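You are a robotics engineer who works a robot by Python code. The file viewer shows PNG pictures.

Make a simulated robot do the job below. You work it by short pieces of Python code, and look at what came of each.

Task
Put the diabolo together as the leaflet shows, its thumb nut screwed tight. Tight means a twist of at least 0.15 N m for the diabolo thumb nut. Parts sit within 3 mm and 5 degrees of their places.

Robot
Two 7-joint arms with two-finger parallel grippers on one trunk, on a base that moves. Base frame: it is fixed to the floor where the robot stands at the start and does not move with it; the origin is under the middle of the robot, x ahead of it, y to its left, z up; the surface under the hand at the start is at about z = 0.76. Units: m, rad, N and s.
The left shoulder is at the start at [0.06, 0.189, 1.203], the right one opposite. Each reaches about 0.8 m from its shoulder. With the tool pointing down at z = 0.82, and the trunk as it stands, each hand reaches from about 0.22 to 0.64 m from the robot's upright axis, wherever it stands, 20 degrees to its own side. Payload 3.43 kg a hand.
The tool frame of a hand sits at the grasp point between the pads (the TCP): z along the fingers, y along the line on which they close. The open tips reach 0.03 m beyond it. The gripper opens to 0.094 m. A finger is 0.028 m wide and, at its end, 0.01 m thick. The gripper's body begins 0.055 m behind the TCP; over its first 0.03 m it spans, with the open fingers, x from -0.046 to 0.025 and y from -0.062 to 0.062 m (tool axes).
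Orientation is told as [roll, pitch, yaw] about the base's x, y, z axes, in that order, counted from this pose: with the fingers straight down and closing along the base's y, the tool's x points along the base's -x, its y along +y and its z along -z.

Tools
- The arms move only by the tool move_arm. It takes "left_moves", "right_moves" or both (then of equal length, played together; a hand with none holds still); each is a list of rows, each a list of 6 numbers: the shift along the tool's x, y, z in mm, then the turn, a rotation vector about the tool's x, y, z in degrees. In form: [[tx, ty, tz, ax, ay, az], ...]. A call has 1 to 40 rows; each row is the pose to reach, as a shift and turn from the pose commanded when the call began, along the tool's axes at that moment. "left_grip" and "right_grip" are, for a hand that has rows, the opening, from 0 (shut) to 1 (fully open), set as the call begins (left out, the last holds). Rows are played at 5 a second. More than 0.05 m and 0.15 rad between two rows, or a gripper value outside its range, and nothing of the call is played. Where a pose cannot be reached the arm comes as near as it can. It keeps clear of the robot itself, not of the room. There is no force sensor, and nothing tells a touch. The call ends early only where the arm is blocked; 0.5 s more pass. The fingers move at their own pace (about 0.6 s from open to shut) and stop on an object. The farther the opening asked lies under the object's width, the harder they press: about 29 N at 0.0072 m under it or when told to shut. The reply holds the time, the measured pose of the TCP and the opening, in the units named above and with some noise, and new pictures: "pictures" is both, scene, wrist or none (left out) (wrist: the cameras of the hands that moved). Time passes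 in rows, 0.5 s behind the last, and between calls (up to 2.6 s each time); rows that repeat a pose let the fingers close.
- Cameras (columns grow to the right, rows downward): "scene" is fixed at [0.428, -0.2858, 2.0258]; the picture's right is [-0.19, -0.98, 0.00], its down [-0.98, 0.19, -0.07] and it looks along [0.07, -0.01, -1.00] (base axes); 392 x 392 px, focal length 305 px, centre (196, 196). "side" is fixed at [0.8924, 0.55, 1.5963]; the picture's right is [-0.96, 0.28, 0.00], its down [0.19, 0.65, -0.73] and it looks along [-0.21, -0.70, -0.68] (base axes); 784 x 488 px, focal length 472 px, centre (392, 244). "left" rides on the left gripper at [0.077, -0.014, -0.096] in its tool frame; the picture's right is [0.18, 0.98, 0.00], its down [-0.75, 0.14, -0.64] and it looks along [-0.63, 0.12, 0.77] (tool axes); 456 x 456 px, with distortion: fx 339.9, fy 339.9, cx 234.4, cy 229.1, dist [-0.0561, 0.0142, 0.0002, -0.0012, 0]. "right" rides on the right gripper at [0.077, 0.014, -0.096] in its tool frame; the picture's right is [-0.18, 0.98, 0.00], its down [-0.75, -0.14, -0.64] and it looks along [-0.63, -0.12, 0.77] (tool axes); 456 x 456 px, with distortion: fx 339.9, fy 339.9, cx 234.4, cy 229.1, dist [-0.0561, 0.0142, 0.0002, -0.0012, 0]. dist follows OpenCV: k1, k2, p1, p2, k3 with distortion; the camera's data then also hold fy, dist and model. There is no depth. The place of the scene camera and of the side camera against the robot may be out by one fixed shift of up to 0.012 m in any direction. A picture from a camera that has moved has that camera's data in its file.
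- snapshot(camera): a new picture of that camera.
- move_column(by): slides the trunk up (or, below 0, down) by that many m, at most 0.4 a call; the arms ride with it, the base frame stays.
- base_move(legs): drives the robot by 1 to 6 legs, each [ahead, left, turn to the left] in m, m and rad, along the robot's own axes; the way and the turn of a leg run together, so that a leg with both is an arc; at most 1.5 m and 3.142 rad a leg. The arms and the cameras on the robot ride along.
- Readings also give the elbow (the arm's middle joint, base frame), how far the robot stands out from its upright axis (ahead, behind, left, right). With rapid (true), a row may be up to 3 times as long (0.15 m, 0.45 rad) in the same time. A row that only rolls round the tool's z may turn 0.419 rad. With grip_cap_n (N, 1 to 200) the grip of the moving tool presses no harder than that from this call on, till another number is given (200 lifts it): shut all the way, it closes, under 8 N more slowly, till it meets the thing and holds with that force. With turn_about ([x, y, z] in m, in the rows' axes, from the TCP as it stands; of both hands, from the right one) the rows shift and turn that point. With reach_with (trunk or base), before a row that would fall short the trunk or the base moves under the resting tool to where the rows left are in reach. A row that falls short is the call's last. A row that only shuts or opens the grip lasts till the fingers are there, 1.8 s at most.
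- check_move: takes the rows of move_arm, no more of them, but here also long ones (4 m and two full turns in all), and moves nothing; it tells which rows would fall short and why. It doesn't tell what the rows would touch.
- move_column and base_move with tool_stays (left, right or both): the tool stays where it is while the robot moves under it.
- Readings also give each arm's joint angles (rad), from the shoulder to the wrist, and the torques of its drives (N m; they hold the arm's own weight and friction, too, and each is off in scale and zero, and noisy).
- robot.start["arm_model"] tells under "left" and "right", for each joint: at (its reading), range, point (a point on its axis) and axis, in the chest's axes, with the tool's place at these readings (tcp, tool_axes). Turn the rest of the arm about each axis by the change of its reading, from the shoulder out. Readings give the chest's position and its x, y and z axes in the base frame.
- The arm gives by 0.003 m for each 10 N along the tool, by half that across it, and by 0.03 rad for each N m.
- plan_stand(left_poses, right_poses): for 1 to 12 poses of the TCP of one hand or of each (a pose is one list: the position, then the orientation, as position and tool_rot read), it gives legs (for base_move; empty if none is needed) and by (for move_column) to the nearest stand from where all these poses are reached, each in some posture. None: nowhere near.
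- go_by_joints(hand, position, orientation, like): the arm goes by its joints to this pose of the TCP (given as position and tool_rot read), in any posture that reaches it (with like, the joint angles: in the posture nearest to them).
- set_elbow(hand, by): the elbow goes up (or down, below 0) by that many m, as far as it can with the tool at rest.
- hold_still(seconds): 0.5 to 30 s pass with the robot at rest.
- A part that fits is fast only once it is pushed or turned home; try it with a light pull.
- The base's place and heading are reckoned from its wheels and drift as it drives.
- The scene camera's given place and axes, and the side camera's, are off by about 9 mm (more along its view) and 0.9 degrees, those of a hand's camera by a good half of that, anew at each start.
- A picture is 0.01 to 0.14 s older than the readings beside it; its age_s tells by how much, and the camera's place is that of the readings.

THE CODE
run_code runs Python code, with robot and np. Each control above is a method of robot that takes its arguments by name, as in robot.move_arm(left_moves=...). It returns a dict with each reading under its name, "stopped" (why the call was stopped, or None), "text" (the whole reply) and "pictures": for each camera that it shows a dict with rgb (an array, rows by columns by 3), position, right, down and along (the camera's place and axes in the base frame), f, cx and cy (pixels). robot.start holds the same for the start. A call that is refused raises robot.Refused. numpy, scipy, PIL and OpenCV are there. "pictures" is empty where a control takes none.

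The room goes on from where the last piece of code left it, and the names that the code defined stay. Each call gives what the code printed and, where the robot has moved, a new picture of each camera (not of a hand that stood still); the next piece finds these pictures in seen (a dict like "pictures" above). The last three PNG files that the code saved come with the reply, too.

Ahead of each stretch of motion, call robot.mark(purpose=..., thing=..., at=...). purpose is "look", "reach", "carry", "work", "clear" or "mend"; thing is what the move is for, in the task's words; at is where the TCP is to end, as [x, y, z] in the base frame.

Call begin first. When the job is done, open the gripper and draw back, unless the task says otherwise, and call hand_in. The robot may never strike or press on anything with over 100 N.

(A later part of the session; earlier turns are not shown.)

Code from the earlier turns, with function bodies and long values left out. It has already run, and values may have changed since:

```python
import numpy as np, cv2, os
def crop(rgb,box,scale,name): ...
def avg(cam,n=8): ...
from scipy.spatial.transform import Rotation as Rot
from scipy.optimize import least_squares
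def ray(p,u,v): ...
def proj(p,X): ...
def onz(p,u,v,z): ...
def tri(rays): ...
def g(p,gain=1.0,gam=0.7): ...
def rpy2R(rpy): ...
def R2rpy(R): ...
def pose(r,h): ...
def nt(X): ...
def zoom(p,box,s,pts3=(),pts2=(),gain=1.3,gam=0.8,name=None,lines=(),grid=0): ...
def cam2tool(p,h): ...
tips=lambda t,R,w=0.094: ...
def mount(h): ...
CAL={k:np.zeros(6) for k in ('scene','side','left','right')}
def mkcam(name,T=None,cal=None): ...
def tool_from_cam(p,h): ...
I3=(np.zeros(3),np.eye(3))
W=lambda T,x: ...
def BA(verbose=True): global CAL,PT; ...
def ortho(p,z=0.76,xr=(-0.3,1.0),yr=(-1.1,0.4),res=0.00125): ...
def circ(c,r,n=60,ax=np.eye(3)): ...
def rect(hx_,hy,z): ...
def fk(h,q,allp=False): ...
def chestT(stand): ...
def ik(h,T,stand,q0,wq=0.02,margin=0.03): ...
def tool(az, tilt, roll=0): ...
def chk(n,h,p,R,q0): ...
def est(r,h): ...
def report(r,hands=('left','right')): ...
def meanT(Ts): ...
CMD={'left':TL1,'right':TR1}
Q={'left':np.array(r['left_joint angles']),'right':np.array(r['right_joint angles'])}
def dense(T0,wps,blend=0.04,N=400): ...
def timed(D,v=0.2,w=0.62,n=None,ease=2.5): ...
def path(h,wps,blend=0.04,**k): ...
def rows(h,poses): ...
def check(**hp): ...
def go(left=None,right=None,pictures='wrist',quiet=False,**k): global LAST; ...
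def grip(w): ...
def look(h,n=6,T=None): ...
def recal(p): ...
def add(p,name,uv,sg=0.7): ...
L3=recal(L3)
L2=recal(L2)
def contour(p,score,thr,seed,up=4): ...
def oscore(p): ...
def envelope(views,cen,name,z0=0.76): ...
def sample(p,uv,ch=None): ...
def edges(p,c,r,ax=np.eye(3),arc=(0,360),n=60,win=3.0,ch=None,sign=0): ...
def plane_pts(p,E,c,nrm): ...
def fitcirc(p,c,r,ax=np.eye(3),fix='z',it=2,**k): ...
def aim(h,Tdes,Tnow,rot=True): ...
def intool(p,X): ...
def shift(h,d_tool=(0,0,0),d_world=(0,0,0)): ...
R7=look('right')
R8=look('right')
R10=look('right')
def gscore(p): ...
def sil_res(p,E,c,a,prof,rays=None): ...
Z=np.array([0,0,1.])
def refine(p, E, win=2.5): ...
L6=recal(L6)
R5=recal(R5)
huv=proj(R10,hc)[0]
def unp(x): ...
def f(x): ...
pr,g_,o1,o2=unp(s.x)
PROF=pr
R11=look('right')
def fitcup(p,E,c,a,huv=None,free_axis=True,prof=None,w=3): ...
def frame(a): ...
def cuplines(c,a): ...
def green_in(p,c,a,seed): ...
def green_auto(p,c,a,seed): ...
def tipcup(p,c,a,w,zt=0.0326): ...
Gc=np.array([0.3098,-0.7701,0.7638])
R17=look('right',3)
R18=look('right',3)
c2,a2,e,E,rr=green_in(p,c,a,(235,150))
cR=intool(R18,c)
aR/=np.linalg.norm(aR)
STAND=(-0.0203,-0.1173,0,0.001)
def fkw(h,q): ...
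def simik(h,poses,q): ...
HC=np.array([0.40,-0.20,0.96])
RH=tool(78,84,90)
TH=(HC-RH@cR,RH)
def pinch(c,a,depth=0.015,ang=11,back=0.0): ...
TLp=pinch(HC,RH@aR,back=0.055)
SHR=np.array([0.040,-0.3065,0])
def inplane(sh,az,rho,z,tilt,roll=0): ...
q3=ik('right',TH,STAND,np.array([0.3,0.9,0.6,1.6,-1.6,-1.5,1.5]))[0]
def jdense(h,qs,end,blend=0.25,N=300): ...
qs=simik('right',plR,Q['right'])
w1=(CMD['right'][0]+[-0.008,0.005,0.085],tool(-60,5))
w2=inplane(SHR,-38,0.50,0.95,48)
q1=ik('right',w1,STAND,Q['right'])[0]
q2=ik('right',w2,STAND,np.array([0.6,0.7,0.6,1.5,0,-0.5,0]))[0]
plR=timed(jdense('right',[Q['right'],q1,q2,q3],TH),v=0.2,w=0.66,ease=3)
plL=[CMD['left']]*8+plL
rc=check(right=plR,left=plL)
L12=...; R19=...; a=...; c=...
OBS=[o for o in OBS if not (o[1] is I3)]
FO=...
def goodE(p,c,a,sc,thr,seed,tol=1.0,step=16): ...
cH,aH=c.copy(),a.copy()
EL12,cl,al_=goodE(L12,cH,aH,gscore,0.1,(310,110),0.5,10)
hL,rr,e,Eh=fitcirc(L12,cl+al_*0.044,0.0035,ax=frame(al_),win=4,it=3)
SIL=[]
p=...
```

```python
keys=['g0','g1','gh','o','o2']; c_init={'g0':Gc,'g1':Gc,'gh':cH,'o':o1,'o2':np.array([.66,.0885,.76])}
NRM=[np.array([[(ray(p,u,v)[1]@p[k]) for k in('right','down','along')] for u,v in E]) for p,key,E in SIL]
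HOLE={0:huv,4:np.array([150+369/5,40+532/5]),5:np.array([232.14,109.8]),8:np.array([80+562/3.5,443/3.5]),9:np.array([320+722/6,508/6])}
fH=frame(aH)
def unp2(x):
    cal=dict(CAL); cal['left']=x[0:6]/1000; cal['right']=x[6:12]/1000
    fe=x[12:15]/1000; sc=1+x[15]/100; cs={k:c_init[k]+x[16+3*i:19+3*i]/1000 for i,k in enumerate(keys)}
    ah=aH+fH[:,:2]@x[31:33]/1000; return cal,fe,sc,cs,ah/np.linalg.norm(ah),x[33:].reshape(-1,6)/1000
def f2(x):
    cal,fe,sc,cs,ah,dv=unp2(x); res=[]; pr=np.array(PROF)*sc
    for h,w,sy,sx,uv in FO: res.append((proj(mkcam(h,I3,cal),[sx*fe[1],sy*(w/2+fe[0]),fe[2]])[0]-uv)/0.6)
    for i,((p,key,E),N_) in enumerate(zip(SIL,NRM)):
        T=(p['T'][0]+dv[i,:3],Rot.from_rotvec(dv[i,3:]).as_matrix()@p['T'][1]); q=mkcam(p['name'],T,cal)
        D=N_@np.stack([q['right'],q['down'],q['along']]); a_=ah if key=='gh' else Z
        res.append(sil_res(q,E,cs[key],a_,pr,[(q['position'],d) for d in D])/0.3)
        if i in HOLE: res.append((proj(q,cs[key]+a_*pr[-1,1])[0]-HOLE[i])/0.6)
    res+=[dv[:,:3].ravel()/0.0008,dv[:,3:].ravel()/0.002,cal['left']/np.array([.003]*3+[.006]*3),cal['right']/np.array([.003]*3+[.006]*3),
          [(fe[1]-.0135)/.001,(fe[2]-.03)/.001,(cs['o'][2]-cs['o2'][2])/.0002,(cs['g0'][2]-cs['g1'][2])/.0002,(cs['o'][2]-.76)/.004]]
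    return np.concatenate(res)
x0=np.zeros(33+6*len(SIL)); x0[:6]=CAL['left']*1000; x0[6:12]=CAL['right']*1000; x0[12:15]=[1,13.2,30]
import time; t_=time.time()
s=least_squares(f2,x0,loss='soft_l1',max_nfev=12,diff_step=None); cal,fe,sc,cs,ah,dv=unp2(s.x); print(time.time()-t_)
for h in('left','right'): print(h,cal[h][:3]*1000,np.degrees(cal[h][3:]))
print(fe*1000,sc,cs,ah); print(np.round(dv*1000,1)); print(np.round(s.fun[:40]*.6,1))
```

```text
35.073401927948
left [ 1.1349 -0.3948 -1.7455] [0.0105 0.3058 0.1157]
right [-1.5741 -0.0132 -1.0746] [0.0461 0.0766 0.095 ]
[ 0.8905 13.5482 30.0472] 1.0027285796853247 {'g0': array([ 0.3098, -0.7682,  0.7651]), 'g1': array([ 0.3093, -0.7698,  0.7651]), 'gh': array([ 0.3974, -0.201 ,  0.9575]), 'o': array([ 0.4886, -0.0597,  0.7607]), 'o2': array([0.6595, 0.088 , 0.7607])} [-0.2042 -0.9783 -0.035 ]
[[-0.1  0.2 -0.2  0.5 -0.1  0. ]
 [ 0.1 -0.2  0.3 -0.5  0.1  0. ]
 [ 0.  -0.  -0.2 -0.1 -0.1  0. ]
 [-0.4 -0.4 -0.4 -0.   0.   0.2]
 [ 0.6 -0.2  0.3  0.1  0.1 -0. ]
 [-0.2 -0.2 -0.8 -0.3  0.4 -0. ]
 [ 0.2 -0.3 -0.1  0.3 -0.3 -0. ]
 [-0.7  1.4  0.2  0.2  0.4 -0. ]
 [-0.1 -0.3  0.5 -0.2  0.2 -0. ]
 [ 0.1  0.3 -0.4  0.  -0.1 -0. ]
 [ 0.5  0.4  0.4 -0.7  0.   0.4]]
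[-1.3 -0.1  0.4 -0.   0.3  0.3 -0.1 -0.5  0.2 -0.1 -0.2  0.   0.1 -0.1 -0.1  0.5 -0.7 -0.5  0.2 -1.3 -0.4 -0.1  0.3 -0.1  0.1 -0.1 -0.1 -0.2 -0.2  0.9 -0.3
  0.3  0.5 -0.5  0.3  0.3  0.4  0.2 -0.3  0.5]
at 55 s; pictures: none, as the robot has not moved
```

```python
CAL=cal; PROF=[tuple(x) for x in np.array(PROF)*sc]
L12=recal(L12); R19=recal(R19)
cl,al_,e=fitcup(L12,EL12,cs['gh'],ah,free_axis=False); print(cl,al_,e)
Tdes=pinch(cl,al_)
Tg=aim('left',Tdes,L12['T']); print(Tg[0]-CMD['left'][0])
robot.mark(purpose='reach',thing='green cup rim, to take it over from the right hand',at=list(Tg[0]))
r=go(left=path('left',[(Tg[0]-Tg[1][:,2]*0.03,Tg[1]),Tg],v=0.08,blend=0.01))
L13=look('left',4); R20=look('right',4)
E,c3,a3=goodE(L13,cl,al_,gscore,0.1,(330,130),0.5,10); print(c3,a3,len(E))
def rimtool(p,c,a):
    y=p['T'][1][:,1]; e=-(y-a*(y@a)); e/=np.linalg.norm(e)
    return [np.round(intool(p,c+a*z+e*r_)*1000,1) for r_,z in PROF[:3]], np.round(p['T'][1].T@a,3)
print(rimtool(L13,c3,a3))
zoom(L13,(140,0,456,320),3.2,name='a.png',gain=2,lines=cuplines(c3,a3)[:1],pts2=list(E))
zoom(R20,(60,0,400,280),3,name='b.png',gain=1.5)
```

```text
[ 0.3969 -0.2015  0.9571] [-0.2042 -0.9783 -0.035 ] 0.12400511657155115
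[-0.0029 -0.0587 -0.0057]
{"left joints allow a turn about the tool's z of": [3.316, -2.967]}
7 rows
t 56.6 stopped None base [-0.0229, -0.1169, 0.0] chest [-0.0179, -0.1176, 1.2067]
  left read d mm [-1.1  0.6 -1.3] d deg [ 0.22 -0.13  0.32]
  left fk d mm [-2.7  2.7 -0.2] d deg [ 0.11 -0.11  0.19]
  left cam d mm [-0.3  0.9 -0.9] d deg [ 0.25 -0.05  0.31]
  left w 0.0322 q [-0.14, 0.881, 0.96, 1.25, -1.447, -1.534, 0.044] tau [0.41, -9.09, -5.31, -0.94, 0.12, -0.79, -0.1]
[ 0.3978 -0.2012  0.9577] [-0.2152 -0.9753 -0.0504] 177
([array([-1.6, -0.9, 13.1]), array([-1.4, -1.9, 22.8]), array([-1.1,  0.6, 38.1])], array([ 0.018, -0.204,  0.979]))
at 57 s; pictures: scene, left, side, a.png, b.png
```

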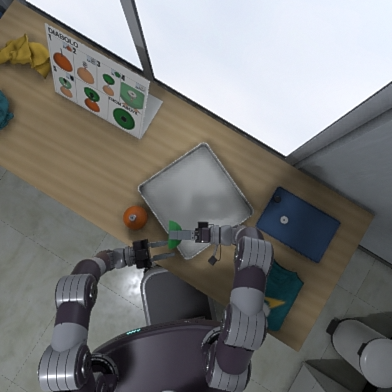

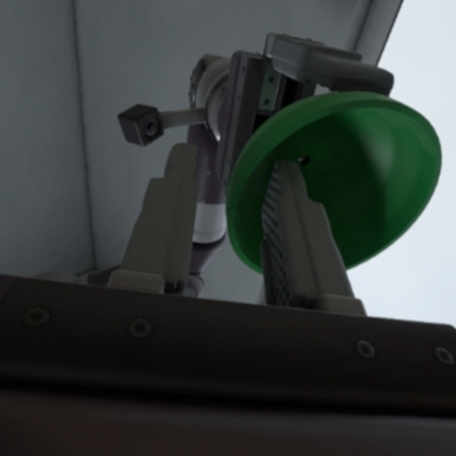

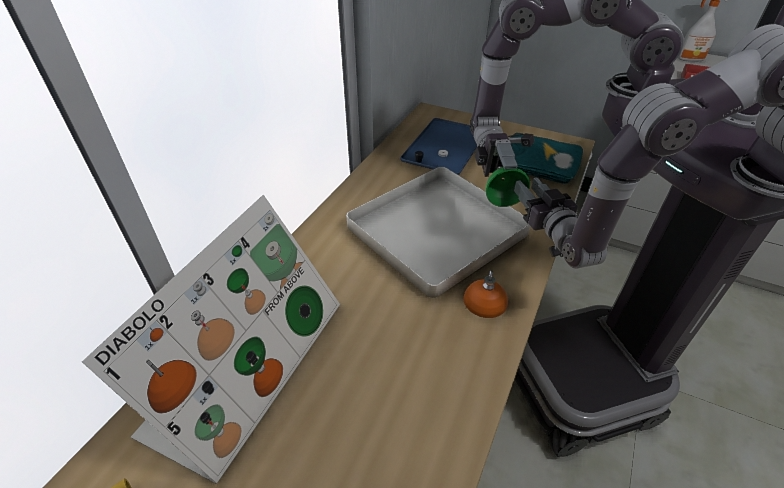

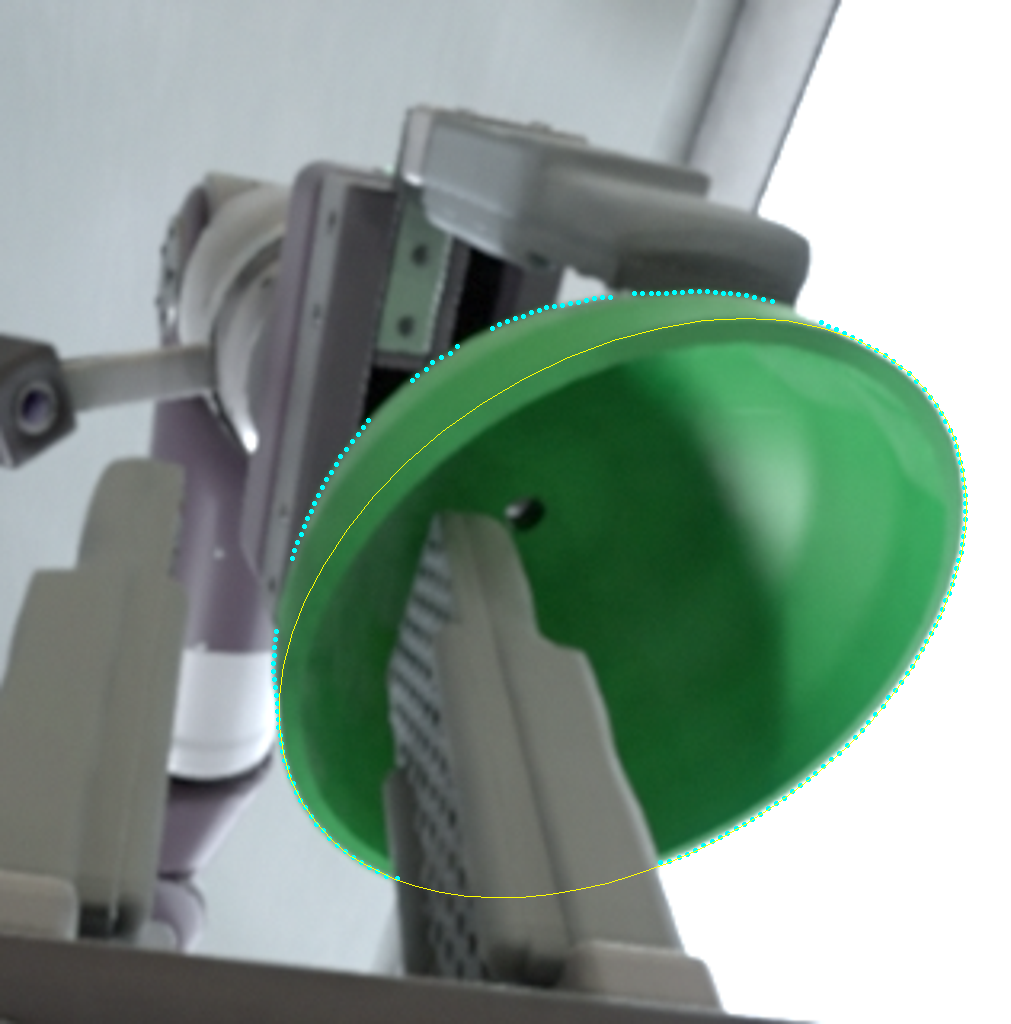

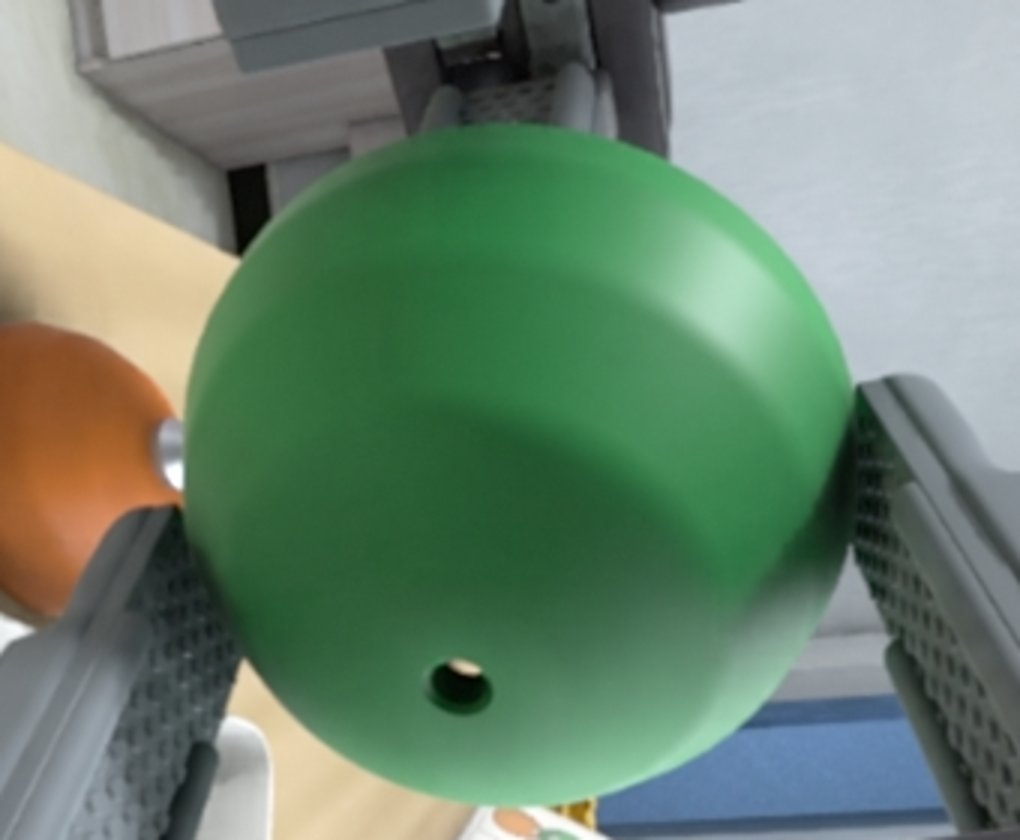

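```python
Tg=shift('left',(0,0.001,0))
robot.mark(purpose='reach',thing='green cup rim, to take it over from the right hand',at=list(Tg[0]))
r=go(left=[Tg,Tg],left_grip=0.0)
print('right w',r['right_gripper_width'],r['right_joint torques'])
L14=look('left',4); R21=look('right',4)
E,c3,a3=goodE(L14,c3,a3,gscore,0.1,(330,130),0.5,10); print(c3,a3,len(E)); print(rimtool(L14,c3,a3))
zoom(L14,(140,0,456,320),3.2,name='a.png',gain=2,lines=cuplines(c3,a3)[:1],pts2=list(E))
zoom(R21,(60,0,400,280),3,name='b.png',gain=1.5)
```

```text
{"left joints allow a turn about the tool's z of": [3.316, -2.967]}
2 rows
t 57.3 stopped None base [-0.0229, -0.1169, 0.0] chest [-0.0179, -0.1175, 1.2066]
  left read d mm [-0.7  2.2 -1.9] d deg [ 0.29 -0.35  0.44]
  left fk d mm [-2.1  2.7  0.1] d deg [ 0.24 -0.39  0.42]
  left cam d mm [-2.2  1.3 -0.4] d deg [ 0.36 -0.38  0.54]
  left w 0.0057 q [-0.14, 0.878, 0.96, 1.25, -1.443, -1.531, 0.042] tau [0.94, -9.47, -4.66, -0.75, 0.06, -0.8, 0.1]
right w 0.0929 [0.51, -13.13, -5.83, -1.16, -0.4, -1.38, -0.15]
[ 0.3976 -0.2012  0.9574] [-0.2132 -0.9759 -0.0467] 156
([array([-0.9, -1.7, 13.9]), array([-0.8, -2.8, 23.6]), array([-0.6, -0.3, 38.9])], array([ 0.012, -0.205,  0.979]))
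at 57 s; pictures: scene, left, side, a.png, b.png
```

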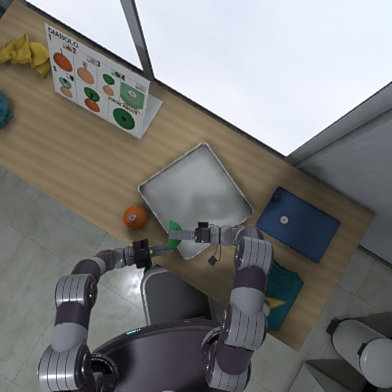

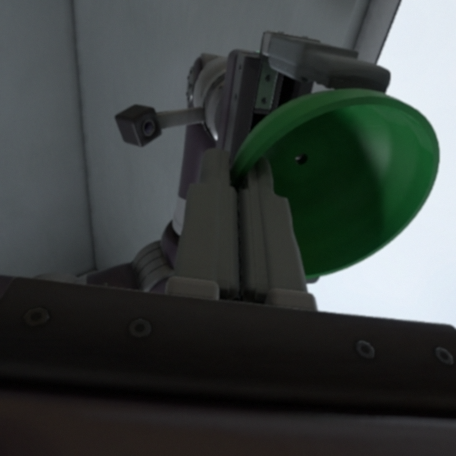

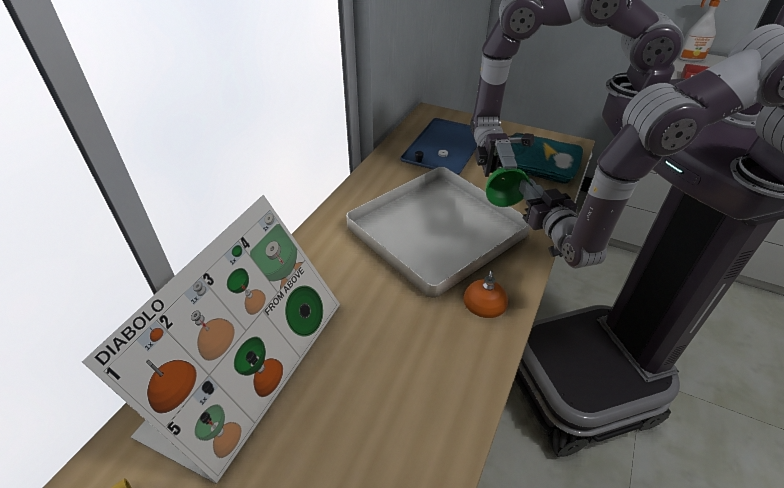

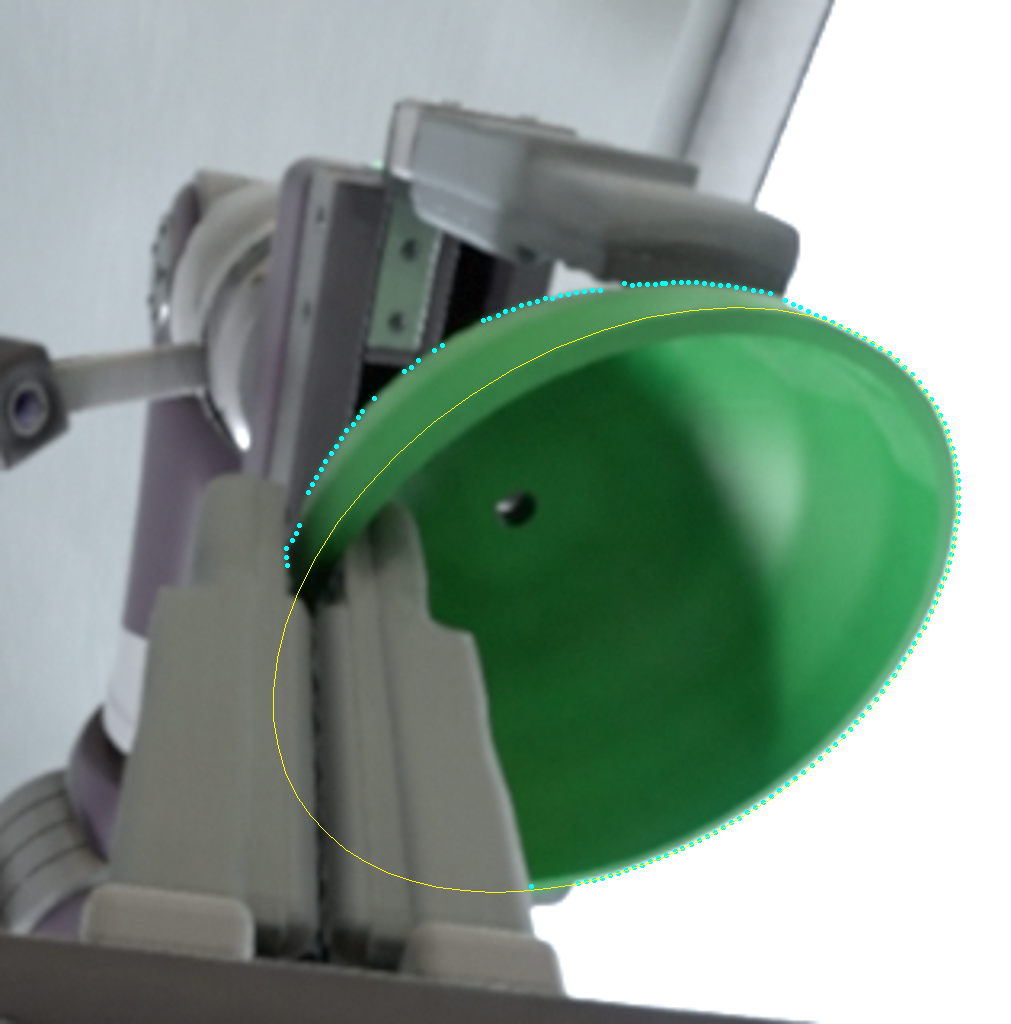

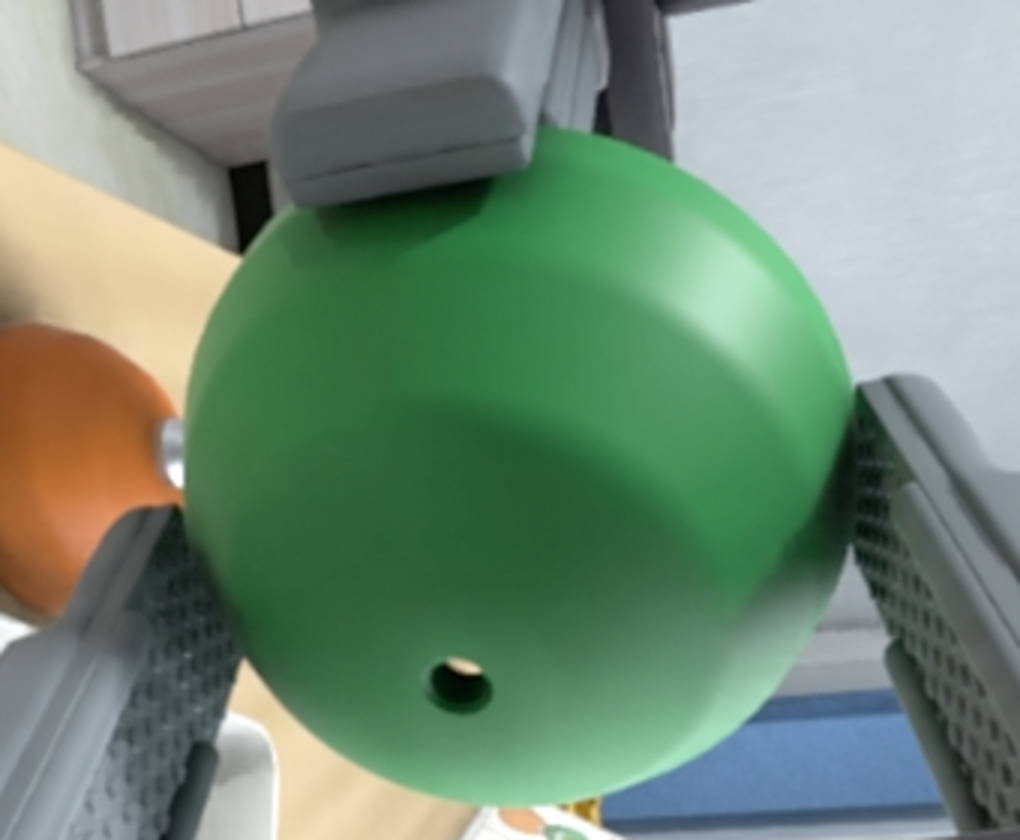

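```python
Tb=shift('right',(0,0,-0.06))
robot.mark(purpose='clear',thing='green cup',at=list(Tb[0]))
r=go(right=[CMD['right']]+path('right',[Tb],v=0.12),right_grip=1.0)
print('left w',r['left_gripper_width'])
L15=look('left',8); R22=look('right',6)
E,c3,a3=goodE(L15,c3,a3,gscore,0.1,(330,130),0.5,8); print(c3,a3,len(E)); print(rimtool(L15,c3,a3))
c4,a4,e,E4,rr=green_auto(R22,c3,a3,(235,90)); print(c4,a4,e,rr)
zoom(L15,(200,60,456,300),4.2,name='a.png',gain=2.2,lines=cuplines(c3,a3)[:1]+[circ(c3+a3*0.044,0.0035,ax=frame(a3))],pts2=list(E))
zoom(R22,(100,0,360,220),4,name='b.png',gain=1.5,lines=cuplines(c4,a4),pts2=list(E4))
```

```text
{"right joints allow a turn about the tool's z of": [1.396, -4.887]}
7 rows
t 59.1 stopped None base [-0.0229, -0.1169, 0.0] chest [-0.018, -0.1179, 1.2067]
  right read d mm [-1.2  0.  -3.8] d deg [0.06 0.05 0.14]
  right fk d mm [-3.5  1.2 -2.3] d deg [-0.02  0.01  0.1 ]
  right cam d mm [ 0.  -2.  -2.6] d deg [ 0.06 -0.    0.11]
  right w 0.0943 q [0.581, 1.014, 0.552, 1.491, -1.95, -1.497, 1.649] tau [0.11, -12.65, -5.11, -1.07, -0.05, -0.98, 0.0]
left w 0.0051
[ 0.3977 -0.2025  0.9563] [-0.2437 -0.9688 -0.0447] 200
([array([-0.4, -1.4, 13.6]), array([-0.3, -2.7, 23.3]), array([-0.1, -0.7, 38.7])], array([ 0.011, -0.233,  0.972]))
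[ 0.3976 -0.2019  0.9559] [-0.2406 -0.97   -0.0357] 0.07064294443049354 0.003965926622509812
at 59 s; pictures: scene, right, left, side, a.png, b.png
```

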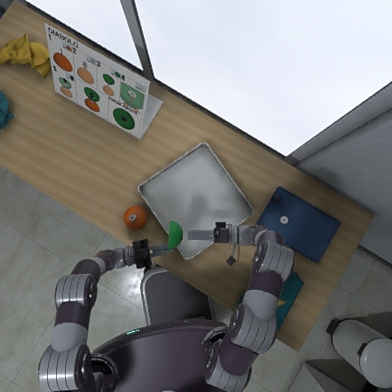

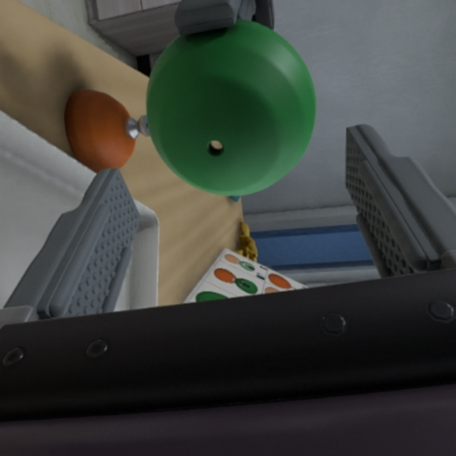

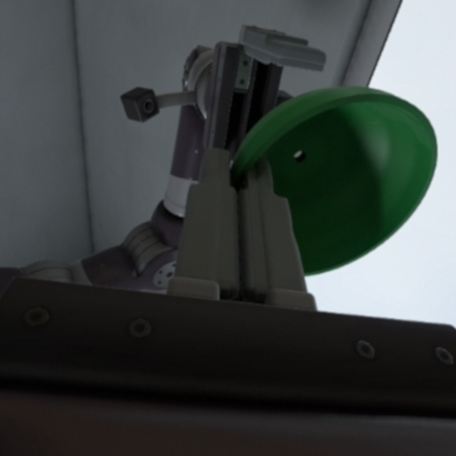

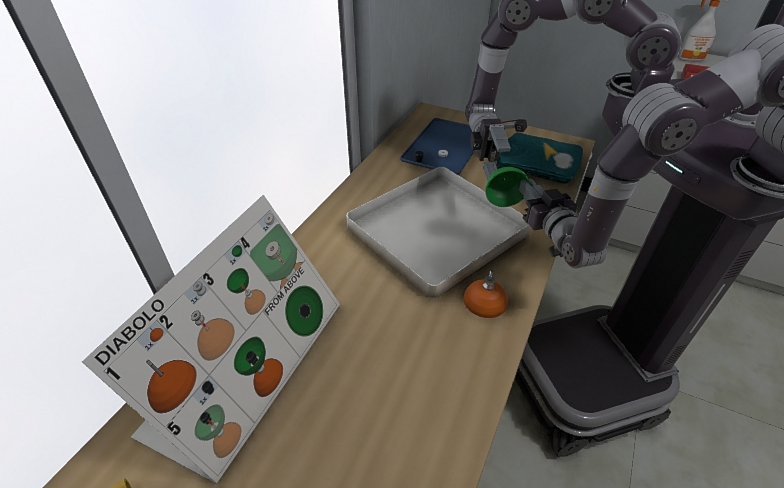

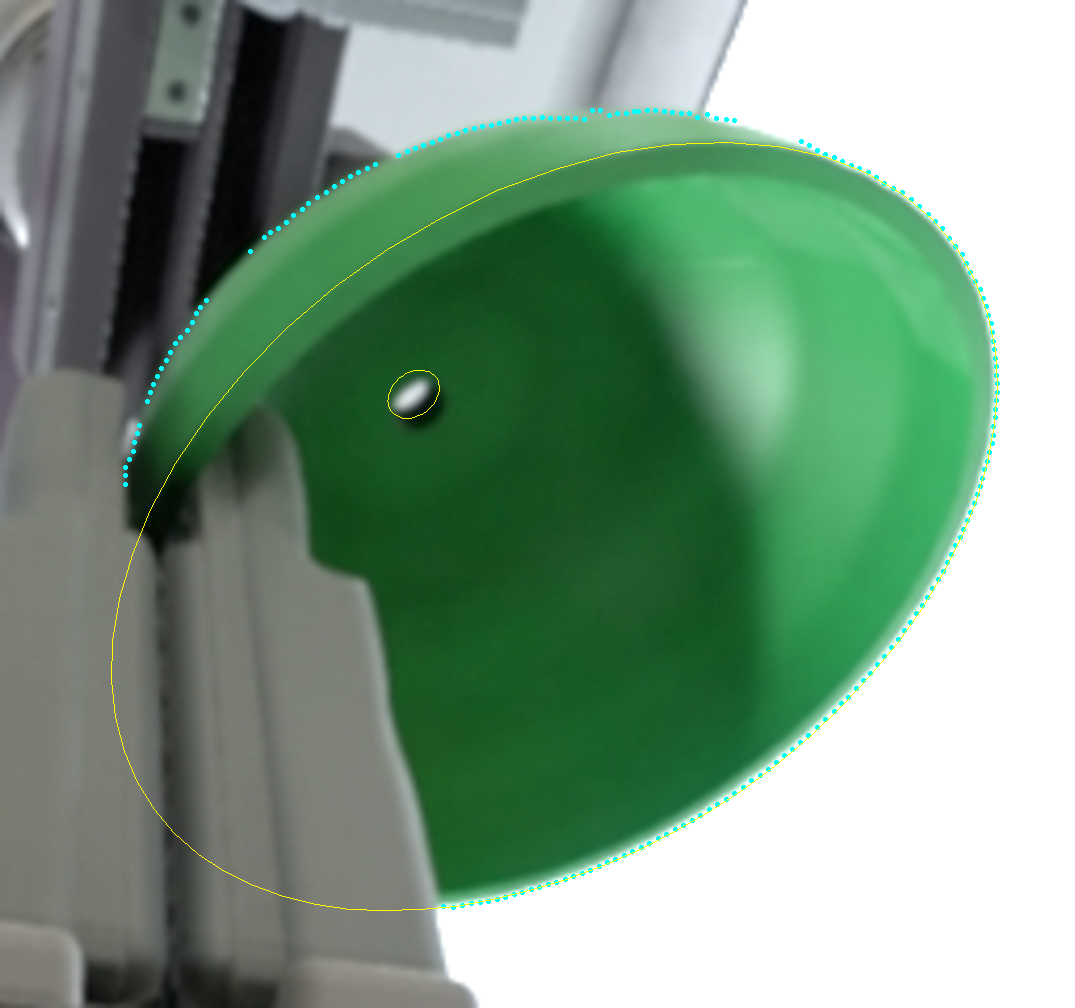

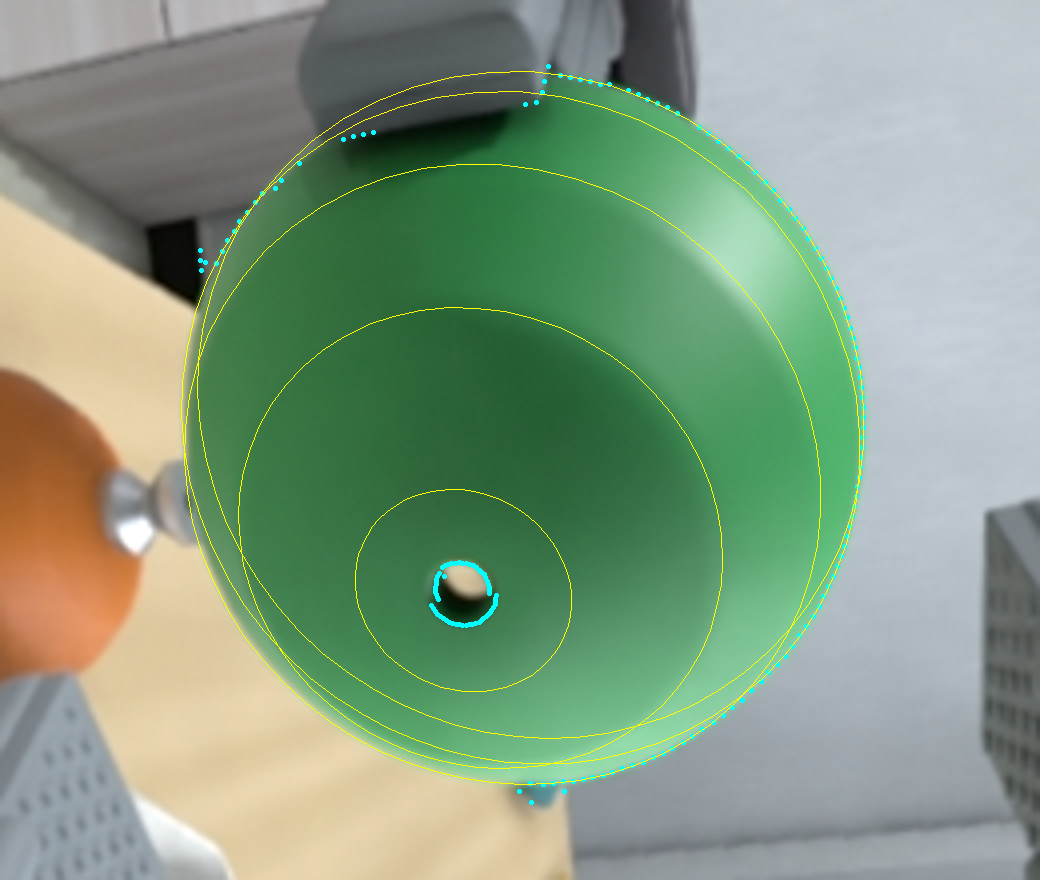

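```python
cm=(c3+c4)/2; am=(a3+a4); am/=np.linalg.norm(am)
cL=intool(L15,cm); aL=L15['T'][1].T@am; hLp=cL+aL*PROF[-1][1]; print(cL,aL,hLp)
SHL=np.array([0.040,0.0715,0])
AXL=np.array([0.4886,-0.0597,0.856])
# tool rotation with the cup's axis straight down and the fingers in the arm's plane
def cupR(az):
    u=np.array([0,0,1.])-aL*aL[2]; u/=np.linalg.norm(u)
    A=np.stack([aL,u,np.cross(aL,u)],1); d=np.array([np.cos(az),np.sin(az),0]); B=np.stack([-Z,d,np.cross(-Z,d)],1)
    return B@A.T
az=np.arctan2(*(AXL-SHL)[1::-1])
for i in range(3):
    RL=cupR(az); TLh=(AXL+Z*0.016-RL@hLp,RL); az=np.arctan2(*(TLh[0]-SHL)[1::-1])
print(np.degrees(az),TLh[0])
q2=ik('left',TLh,STAND,np.array([-0.28,0.7,0.6,1.4,0,0.2,-1.57]),wq=0.03)[0]
Rm=Rot.from_rotvec(np.cross(-Z,[np.cos(az),np.sin(az),0])*np.radians(28)).as_matrix()@RL
w1=(AXL+np.array([0.01,-0.003,0.07])-Rm@hLp,Rm)
q1=ik('left',w1,STAND,np.array([-0.28,0.7,0.8,1.4,0,-0.5,-1.57]),wq=0.03)[0]; print(Q['left'],q1,q2,sep='\n')
plL=timed(jdense('left',[Q['left'],q1,q2],TLh,blend=0.2),v=0.18,w=0.66,ease=3)
for T in plL:
    cc,aa=W(T,cL),T[1]@aL; low=min(np.min(L_[:,2]) for L_ in cuplines(cc,aa)); print(np.round(cc,3),np.round(aa,2),round(low,3),np.round(W(T,[0.087,-0.014,-0.11]),3))
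rc=check(left=plL)
```

```text
[-0.0001  0.0467  0.0249] [ 0.0065 -0.2315  0.9728] [0.0002 0.0356 0.0715]
-16.452149377921433 [ 0.4392 -0.0464  0.9333]
[-0.138  0.881  0.958  1.248 -1.447 -1.531  0.049]
[-0.2863  0.3211  0.8958  1.8415 -0.0002 -0.638  -1.5437]
[-0.2864  0.5128  0.6571  1.5984 -0.0029  0.1408 -1.5409]
[ 0.402 -0.204  0.958] [-0.23 -0.97 -0.05] 0.908 [ 0.343 -0.066  0.874]
[ 0.411 -0.203  0.959] [-0.19 -0.98 -0.08] 0.909 [ 0.351 -0.065  0.876]
[ 0.424 -0.201  0.961] [-0.13 -0.98 -0.14] 0.911 [ 0.362 -0.063  0.88 ]
[ 0.44  -0.196  0.963] [-0.04 -0.98 -0.21] 0.914 [ 0.375 -0.058  0.885]
[ 0.454 -0.19   0.965] [ 0.05 -0.96 -0.28] 0.916 [ 0.387 -0.051  0.892]
[ 0.468 -0.183  0.967] [ 0.13 -0.93 -0.35] 0.918 [ 0.396 -0.042  0.9  ]
[ 0.479 -0.173  0.969] [ 0.22 -0.88 -0.42] 0.92 [ 0.404 -0.031  0.909]
[ 0.489 -0.163  0.971] [ 0.29 -0.82 -0.49] 0.922 [ 0.41  -0.02   0.921]
[ 0.498 -0.151  0.973] [ 0.36 -0.75 -0.55] 0.924 [ 0.413 -0.007  0.933]
[ 0.503 -0.137  0.974] [ 0.42 -0.66 -0.62] 0.925 [0.413 0.006 0.947]
[ 0.506 -0.122  0.974] [ 0.47 -0.56 -0.68] 0.926 [0.41  0.019 0.962]
[ 0.505 -0.106  0.974] [ 0.49 -0.46 -0.74] 0.925 [0.404 0.032 0.978]
[ 0.5   -0.089  0.973] [ 0.5  -0.35 -0.79] 0.924 [0.395 0.044 0.995]
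[ 0.49  -0.072  0.971] [ 0.48 -0.23 -0.84] 0.922 [0.383 0.056 1.013]
[ 0.482 -0.059  0.962] [ 0.42 -0.14 -0.9 ] 0.914 [0.377 0.062 1.025]
[ 0.486 -0.059  0.946] [ 0.31 -0.09 -0.95] 0.896 [0.39  0.058 1.026]
[ 0.489 -0.06   0.932] [ 0.19 -0.06 -0.98] 0.883 [0.404 0.054 1.028]
[ 0.49  -0.06   0.924] [ 0.08 -0.03 -1.  ] 0.875 [0.416 0.051 1.032]
[ 0.489 -0.06   0.921] [ 0.02 -0.01 -1.  ] 0.873 [0.422 0.049 1.035]
[ 0.489 -0.06   0.92 ] [-0.  0. -1.] 0.872 [0.424 0.048 1.037]
every row is in reach
at 59 s; pictures: scene, side
```

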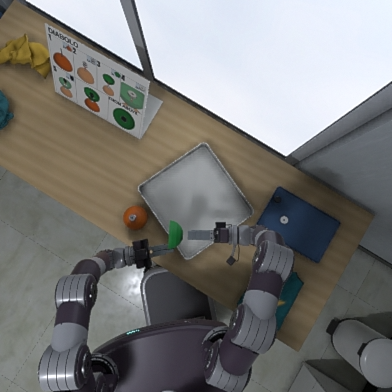

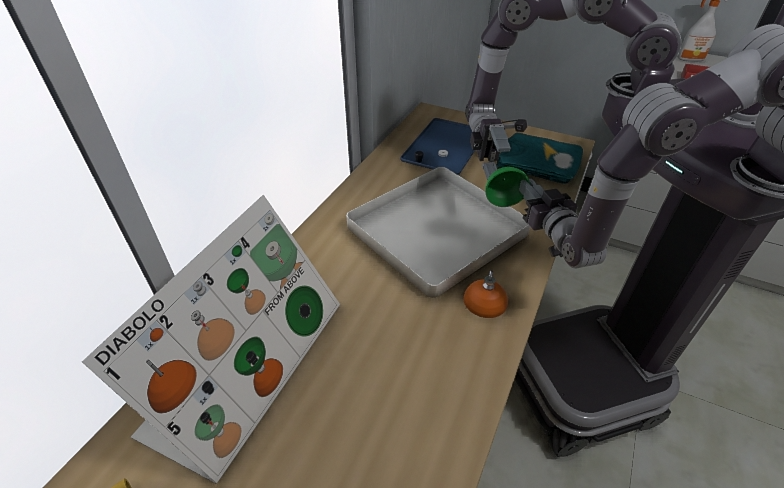

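```python
robot.mark(purpose='carry',thing='green cup',at=list(TLh[0]-Z*0.043))
r=go(left=plL)
L16=look('left',8); R23=look('right',8); S16=look('side',6)
c5,a5=W(L16['T'],cL),L16['T'][1]@aL
E,c5,a5=goodE(L16,c5,a5,gscore,0.1,(330,150),0.5,8); print(c5,a5,len(E),intool(L16,c5),L16['T'][1].T@a5)
oc=np.array([0.4886,-0.0597,0.7607])
zoom(L16,(180,0,456,300),3.6,name='a.png',gain=1.6,lines=cuplines(c5,a5)[:1]+cuplines(oc,Z),pts2=list(E),pts3=[AXL])
zoom(R23,(50,70,250,200),5.5,name='b.png',gain=1.5,pts3=[AXL,c5+a5*PROF[-1][1]])
```

```text
{"left joints allow a turn about the tool's z of": [1.396, -4.538]}
20 rows
t 63.5 stopped None base [-0.0229, -0.1169, 0.0] chest [-0.0181, -0.1179, 1.2008]
  left read d mm [-1.4  2.5 -2.1] d deg [0.22 0.27 0.21]
  left fk d mm [-1.1  2.3  0.2] d deg [0.12 0.08 0.03]
  left cam d mm [-2.3 -0.1 -1.9] d deg [0.22 0.25 0.1 ]
  left w 0.0051 q [-0.286, 0.386, 0.874, 1.445, -0.007, 0.204, -1.538] tau [1.06, -8.83, -7.62, -2.94, -0.11, -0.1, -0.13]
[ 0.4766 -0.0396  0.9306] [-0.0013 -0.0113 -0.9999] 76 [0.015  0.0351 0.0096] [-0.007  -0.2258  0.9742]
at 64 s; pictures: scene, left, side, a.png, b.png
```

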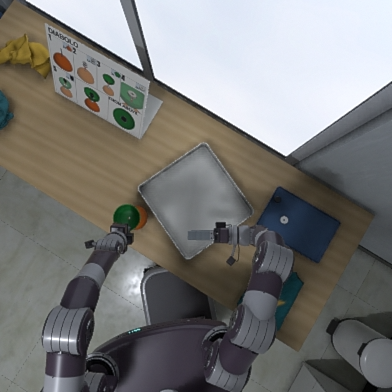

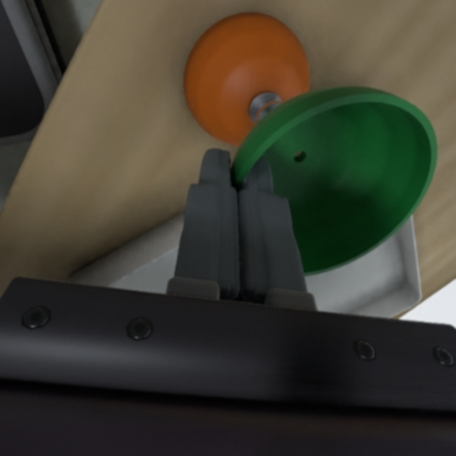

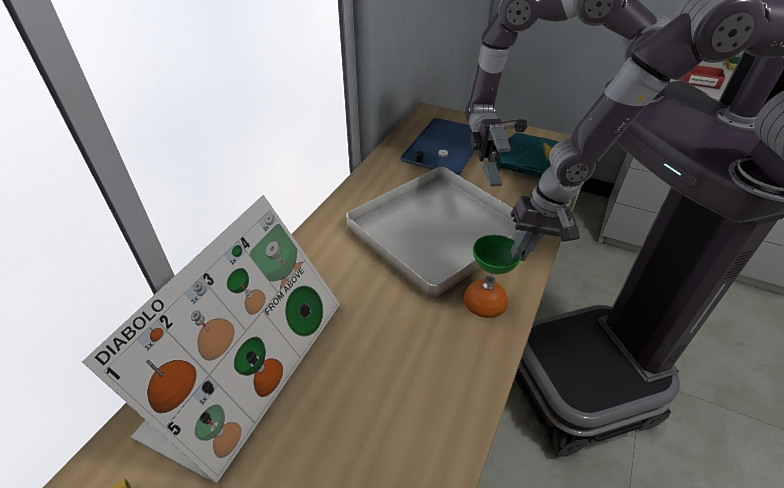

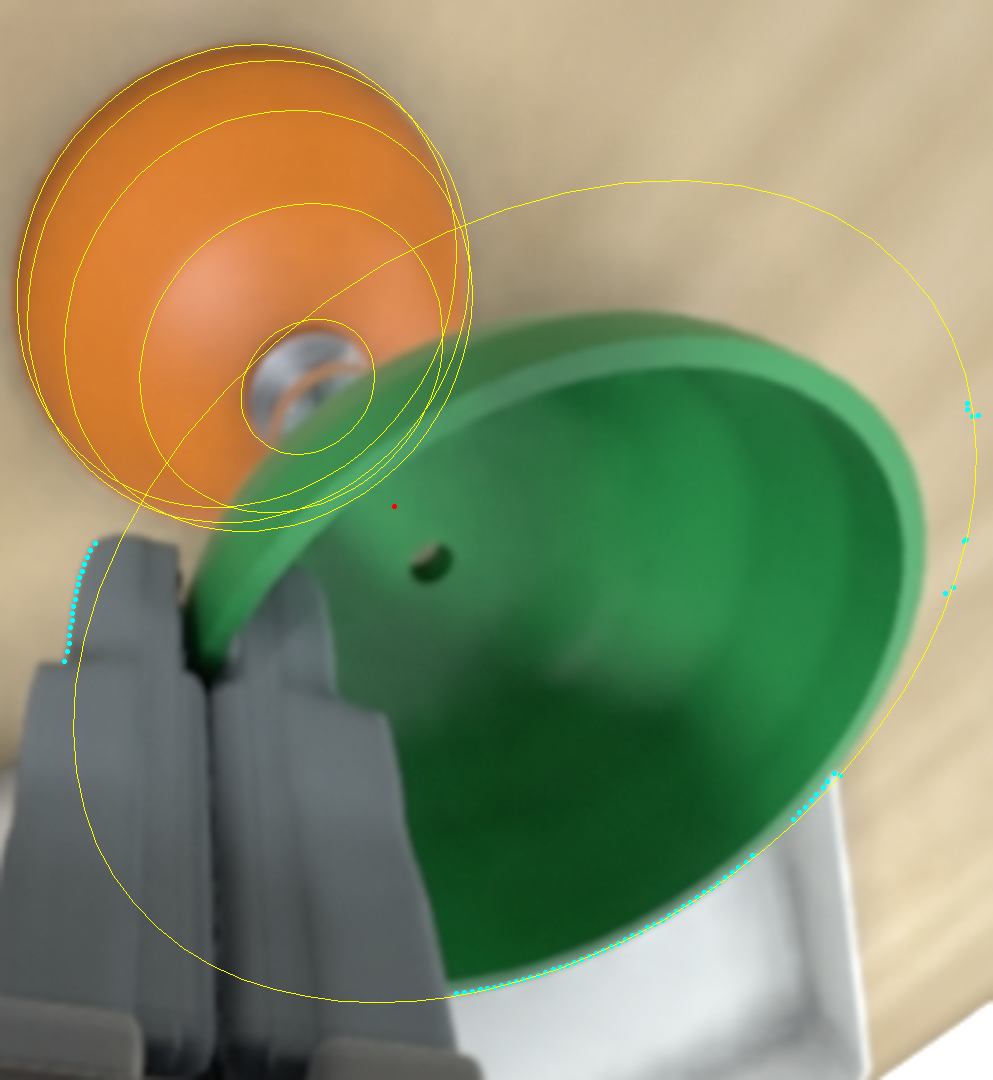

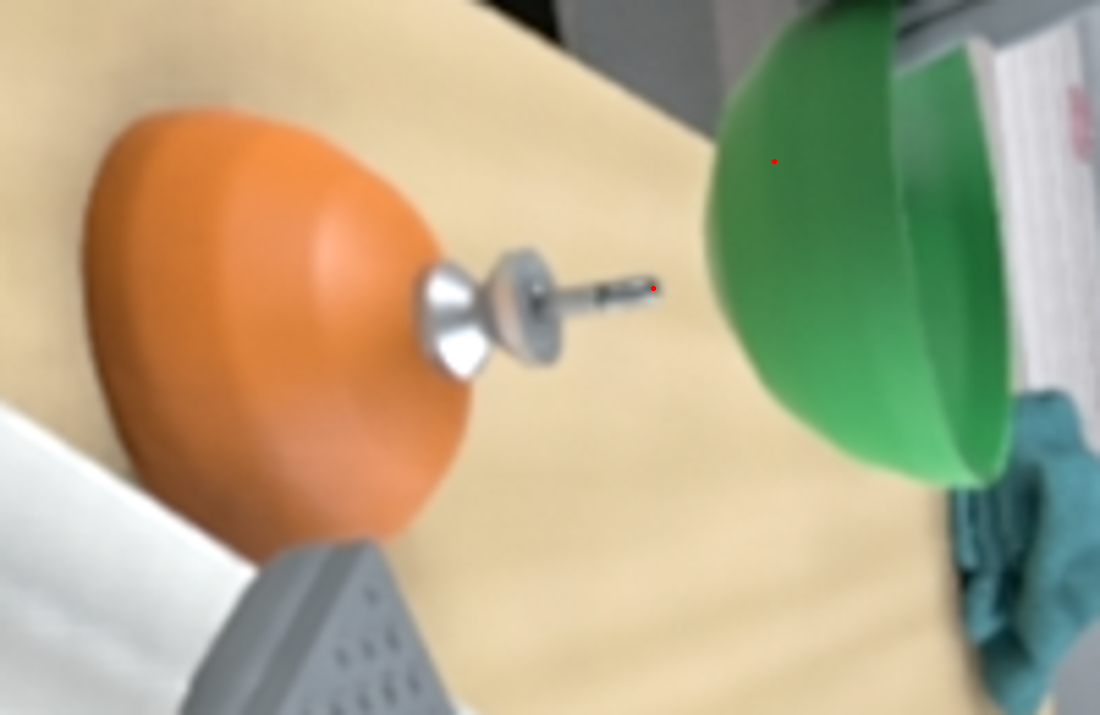

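```python
def gscore(p): a=p['f32']; m=np.maximum(a[...,0],a[...,2]); return (a[...,1]-m)/(a[...,1]+m+6)
def modelE(p,c,a,sc,thr,seed,tol=2.0,step=8):
    E=refine(p,contour(p,sc(p),thr,seed)[::step],win=2); return E[abs(sil_res(p,E,c,a,PROF))<tol]
def jointfit(views,c,a,free_axis=True):
    fr=frame(a); rs=[[ray(p,u,v) for u,v in E] for p,E in views]
    def un(x): aa=a+fr[:,:2]@x[3:]/50; return c+x[:3]/1000,aa/np.linalg.norm(aa)
    def f(x):
        cc,aa=un(x); return np.concatenate([sil_res(p,E,cc,aa,PROF,r_) for (p,E),r_ in zip(views,rs)]+[x[3:]*(0.3 if free_axis else 100)])
    s=least_squares(f,np.zeros(5),loss='cauchy',f_scale=0.25); return (*un(s.x),np.median(abs(s.fun)))
def offset(Lp,Rp,seedR,seedOL=(230,60),seedOR=(95,125)):
    c5,a5=W(Lp['T'],cL),Lp['T'][1]@aL
    EL=modelE(Lp,c5,a5,gscore,0.1,(350,150),1.2); ER=modelE(Rp,c5,a5,gscore,0.1,seedR,3,5)
    OL=modelE(Lp,oc,Z,oscore,0.2,seedOL,2.5); OR=modelE(Rp,oc,Z,oscore,0.2,seedOR,3,4)
    out={}
    for n,gv,ov in (('L',[(Lp,EL)],[(Lp,OL)]),('R',[(Rp,ER)],[(Rp,OR)]),('LR',[(Lp,EL),(Rp,ER)],[(Lp,OL),(Rp,OR)])):
        cg,ag,e=jointfit(gv,c5,a5); co,ao,e2=jointfit(ov,oc,Z,False)
        hole=cg+ag*PROF[-1][1]; print(n,'hole',hole,'axis',ag,'orange',co,'offset mm',np.round((hole-co-Z*0.0953)*1000,2),round(e,2),round(e2,2)); out[n]=(cg,ag,co)
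    cg,ag,co=out['L']; print('in hand',intool(Lp,cg)-cL,Lp['T'][1].T@ag-aL)
    zoom(Lp,(180,0,456,300),3.4,name='a.png',gain=1.6,lines=cuplines(cg,ag)[:1]+cuplines(co,Z)[:1],pts2=list(EL)+list(OL))
    cg,ag,co=out['R']
    zoom(Rp,(50,55,250,200),5.5,name='b.png',gain=1.5,pts3=[co+Z*0.0953,cg+ag*PROF[-1][1]],pts2=list(ER)+list(OR),lines=cuplines(cg,ag)+cuplines(co,Z))
    return out
o_=offset(L16,R23,(200,120))
```

```text
L hole [ 0.4868 -0.0578  0.8702] axis [-0.0083  0.0079 -0.9999] orange [ 0.4877 -0.0595  0.7599] offset mm [-0.88  1.68 15.04] 0.05 0.07
R hole [ 0.4915 -0.0501  0.8696] axis [-0.0012  0.0241 -0.9997] orange [ 0.489  -0.0595  0.7606] offset mm [ 2.41  9.47 13.72] 0.17 0.1
LR hole [ 0.4852 -0.0566  0.872 ] axis [-0.0263  0.0198 -0.9995] orange [ 0.4887 -0.0597  0.7607] offset mm [-3.51  3.1  15.93] 0.18 0.26
in hand [-0.0001  0.0002  0.0003] [ 0.0033 -0.0056 -0.0014]
at 64 s; pictures: a.png, b.png
```

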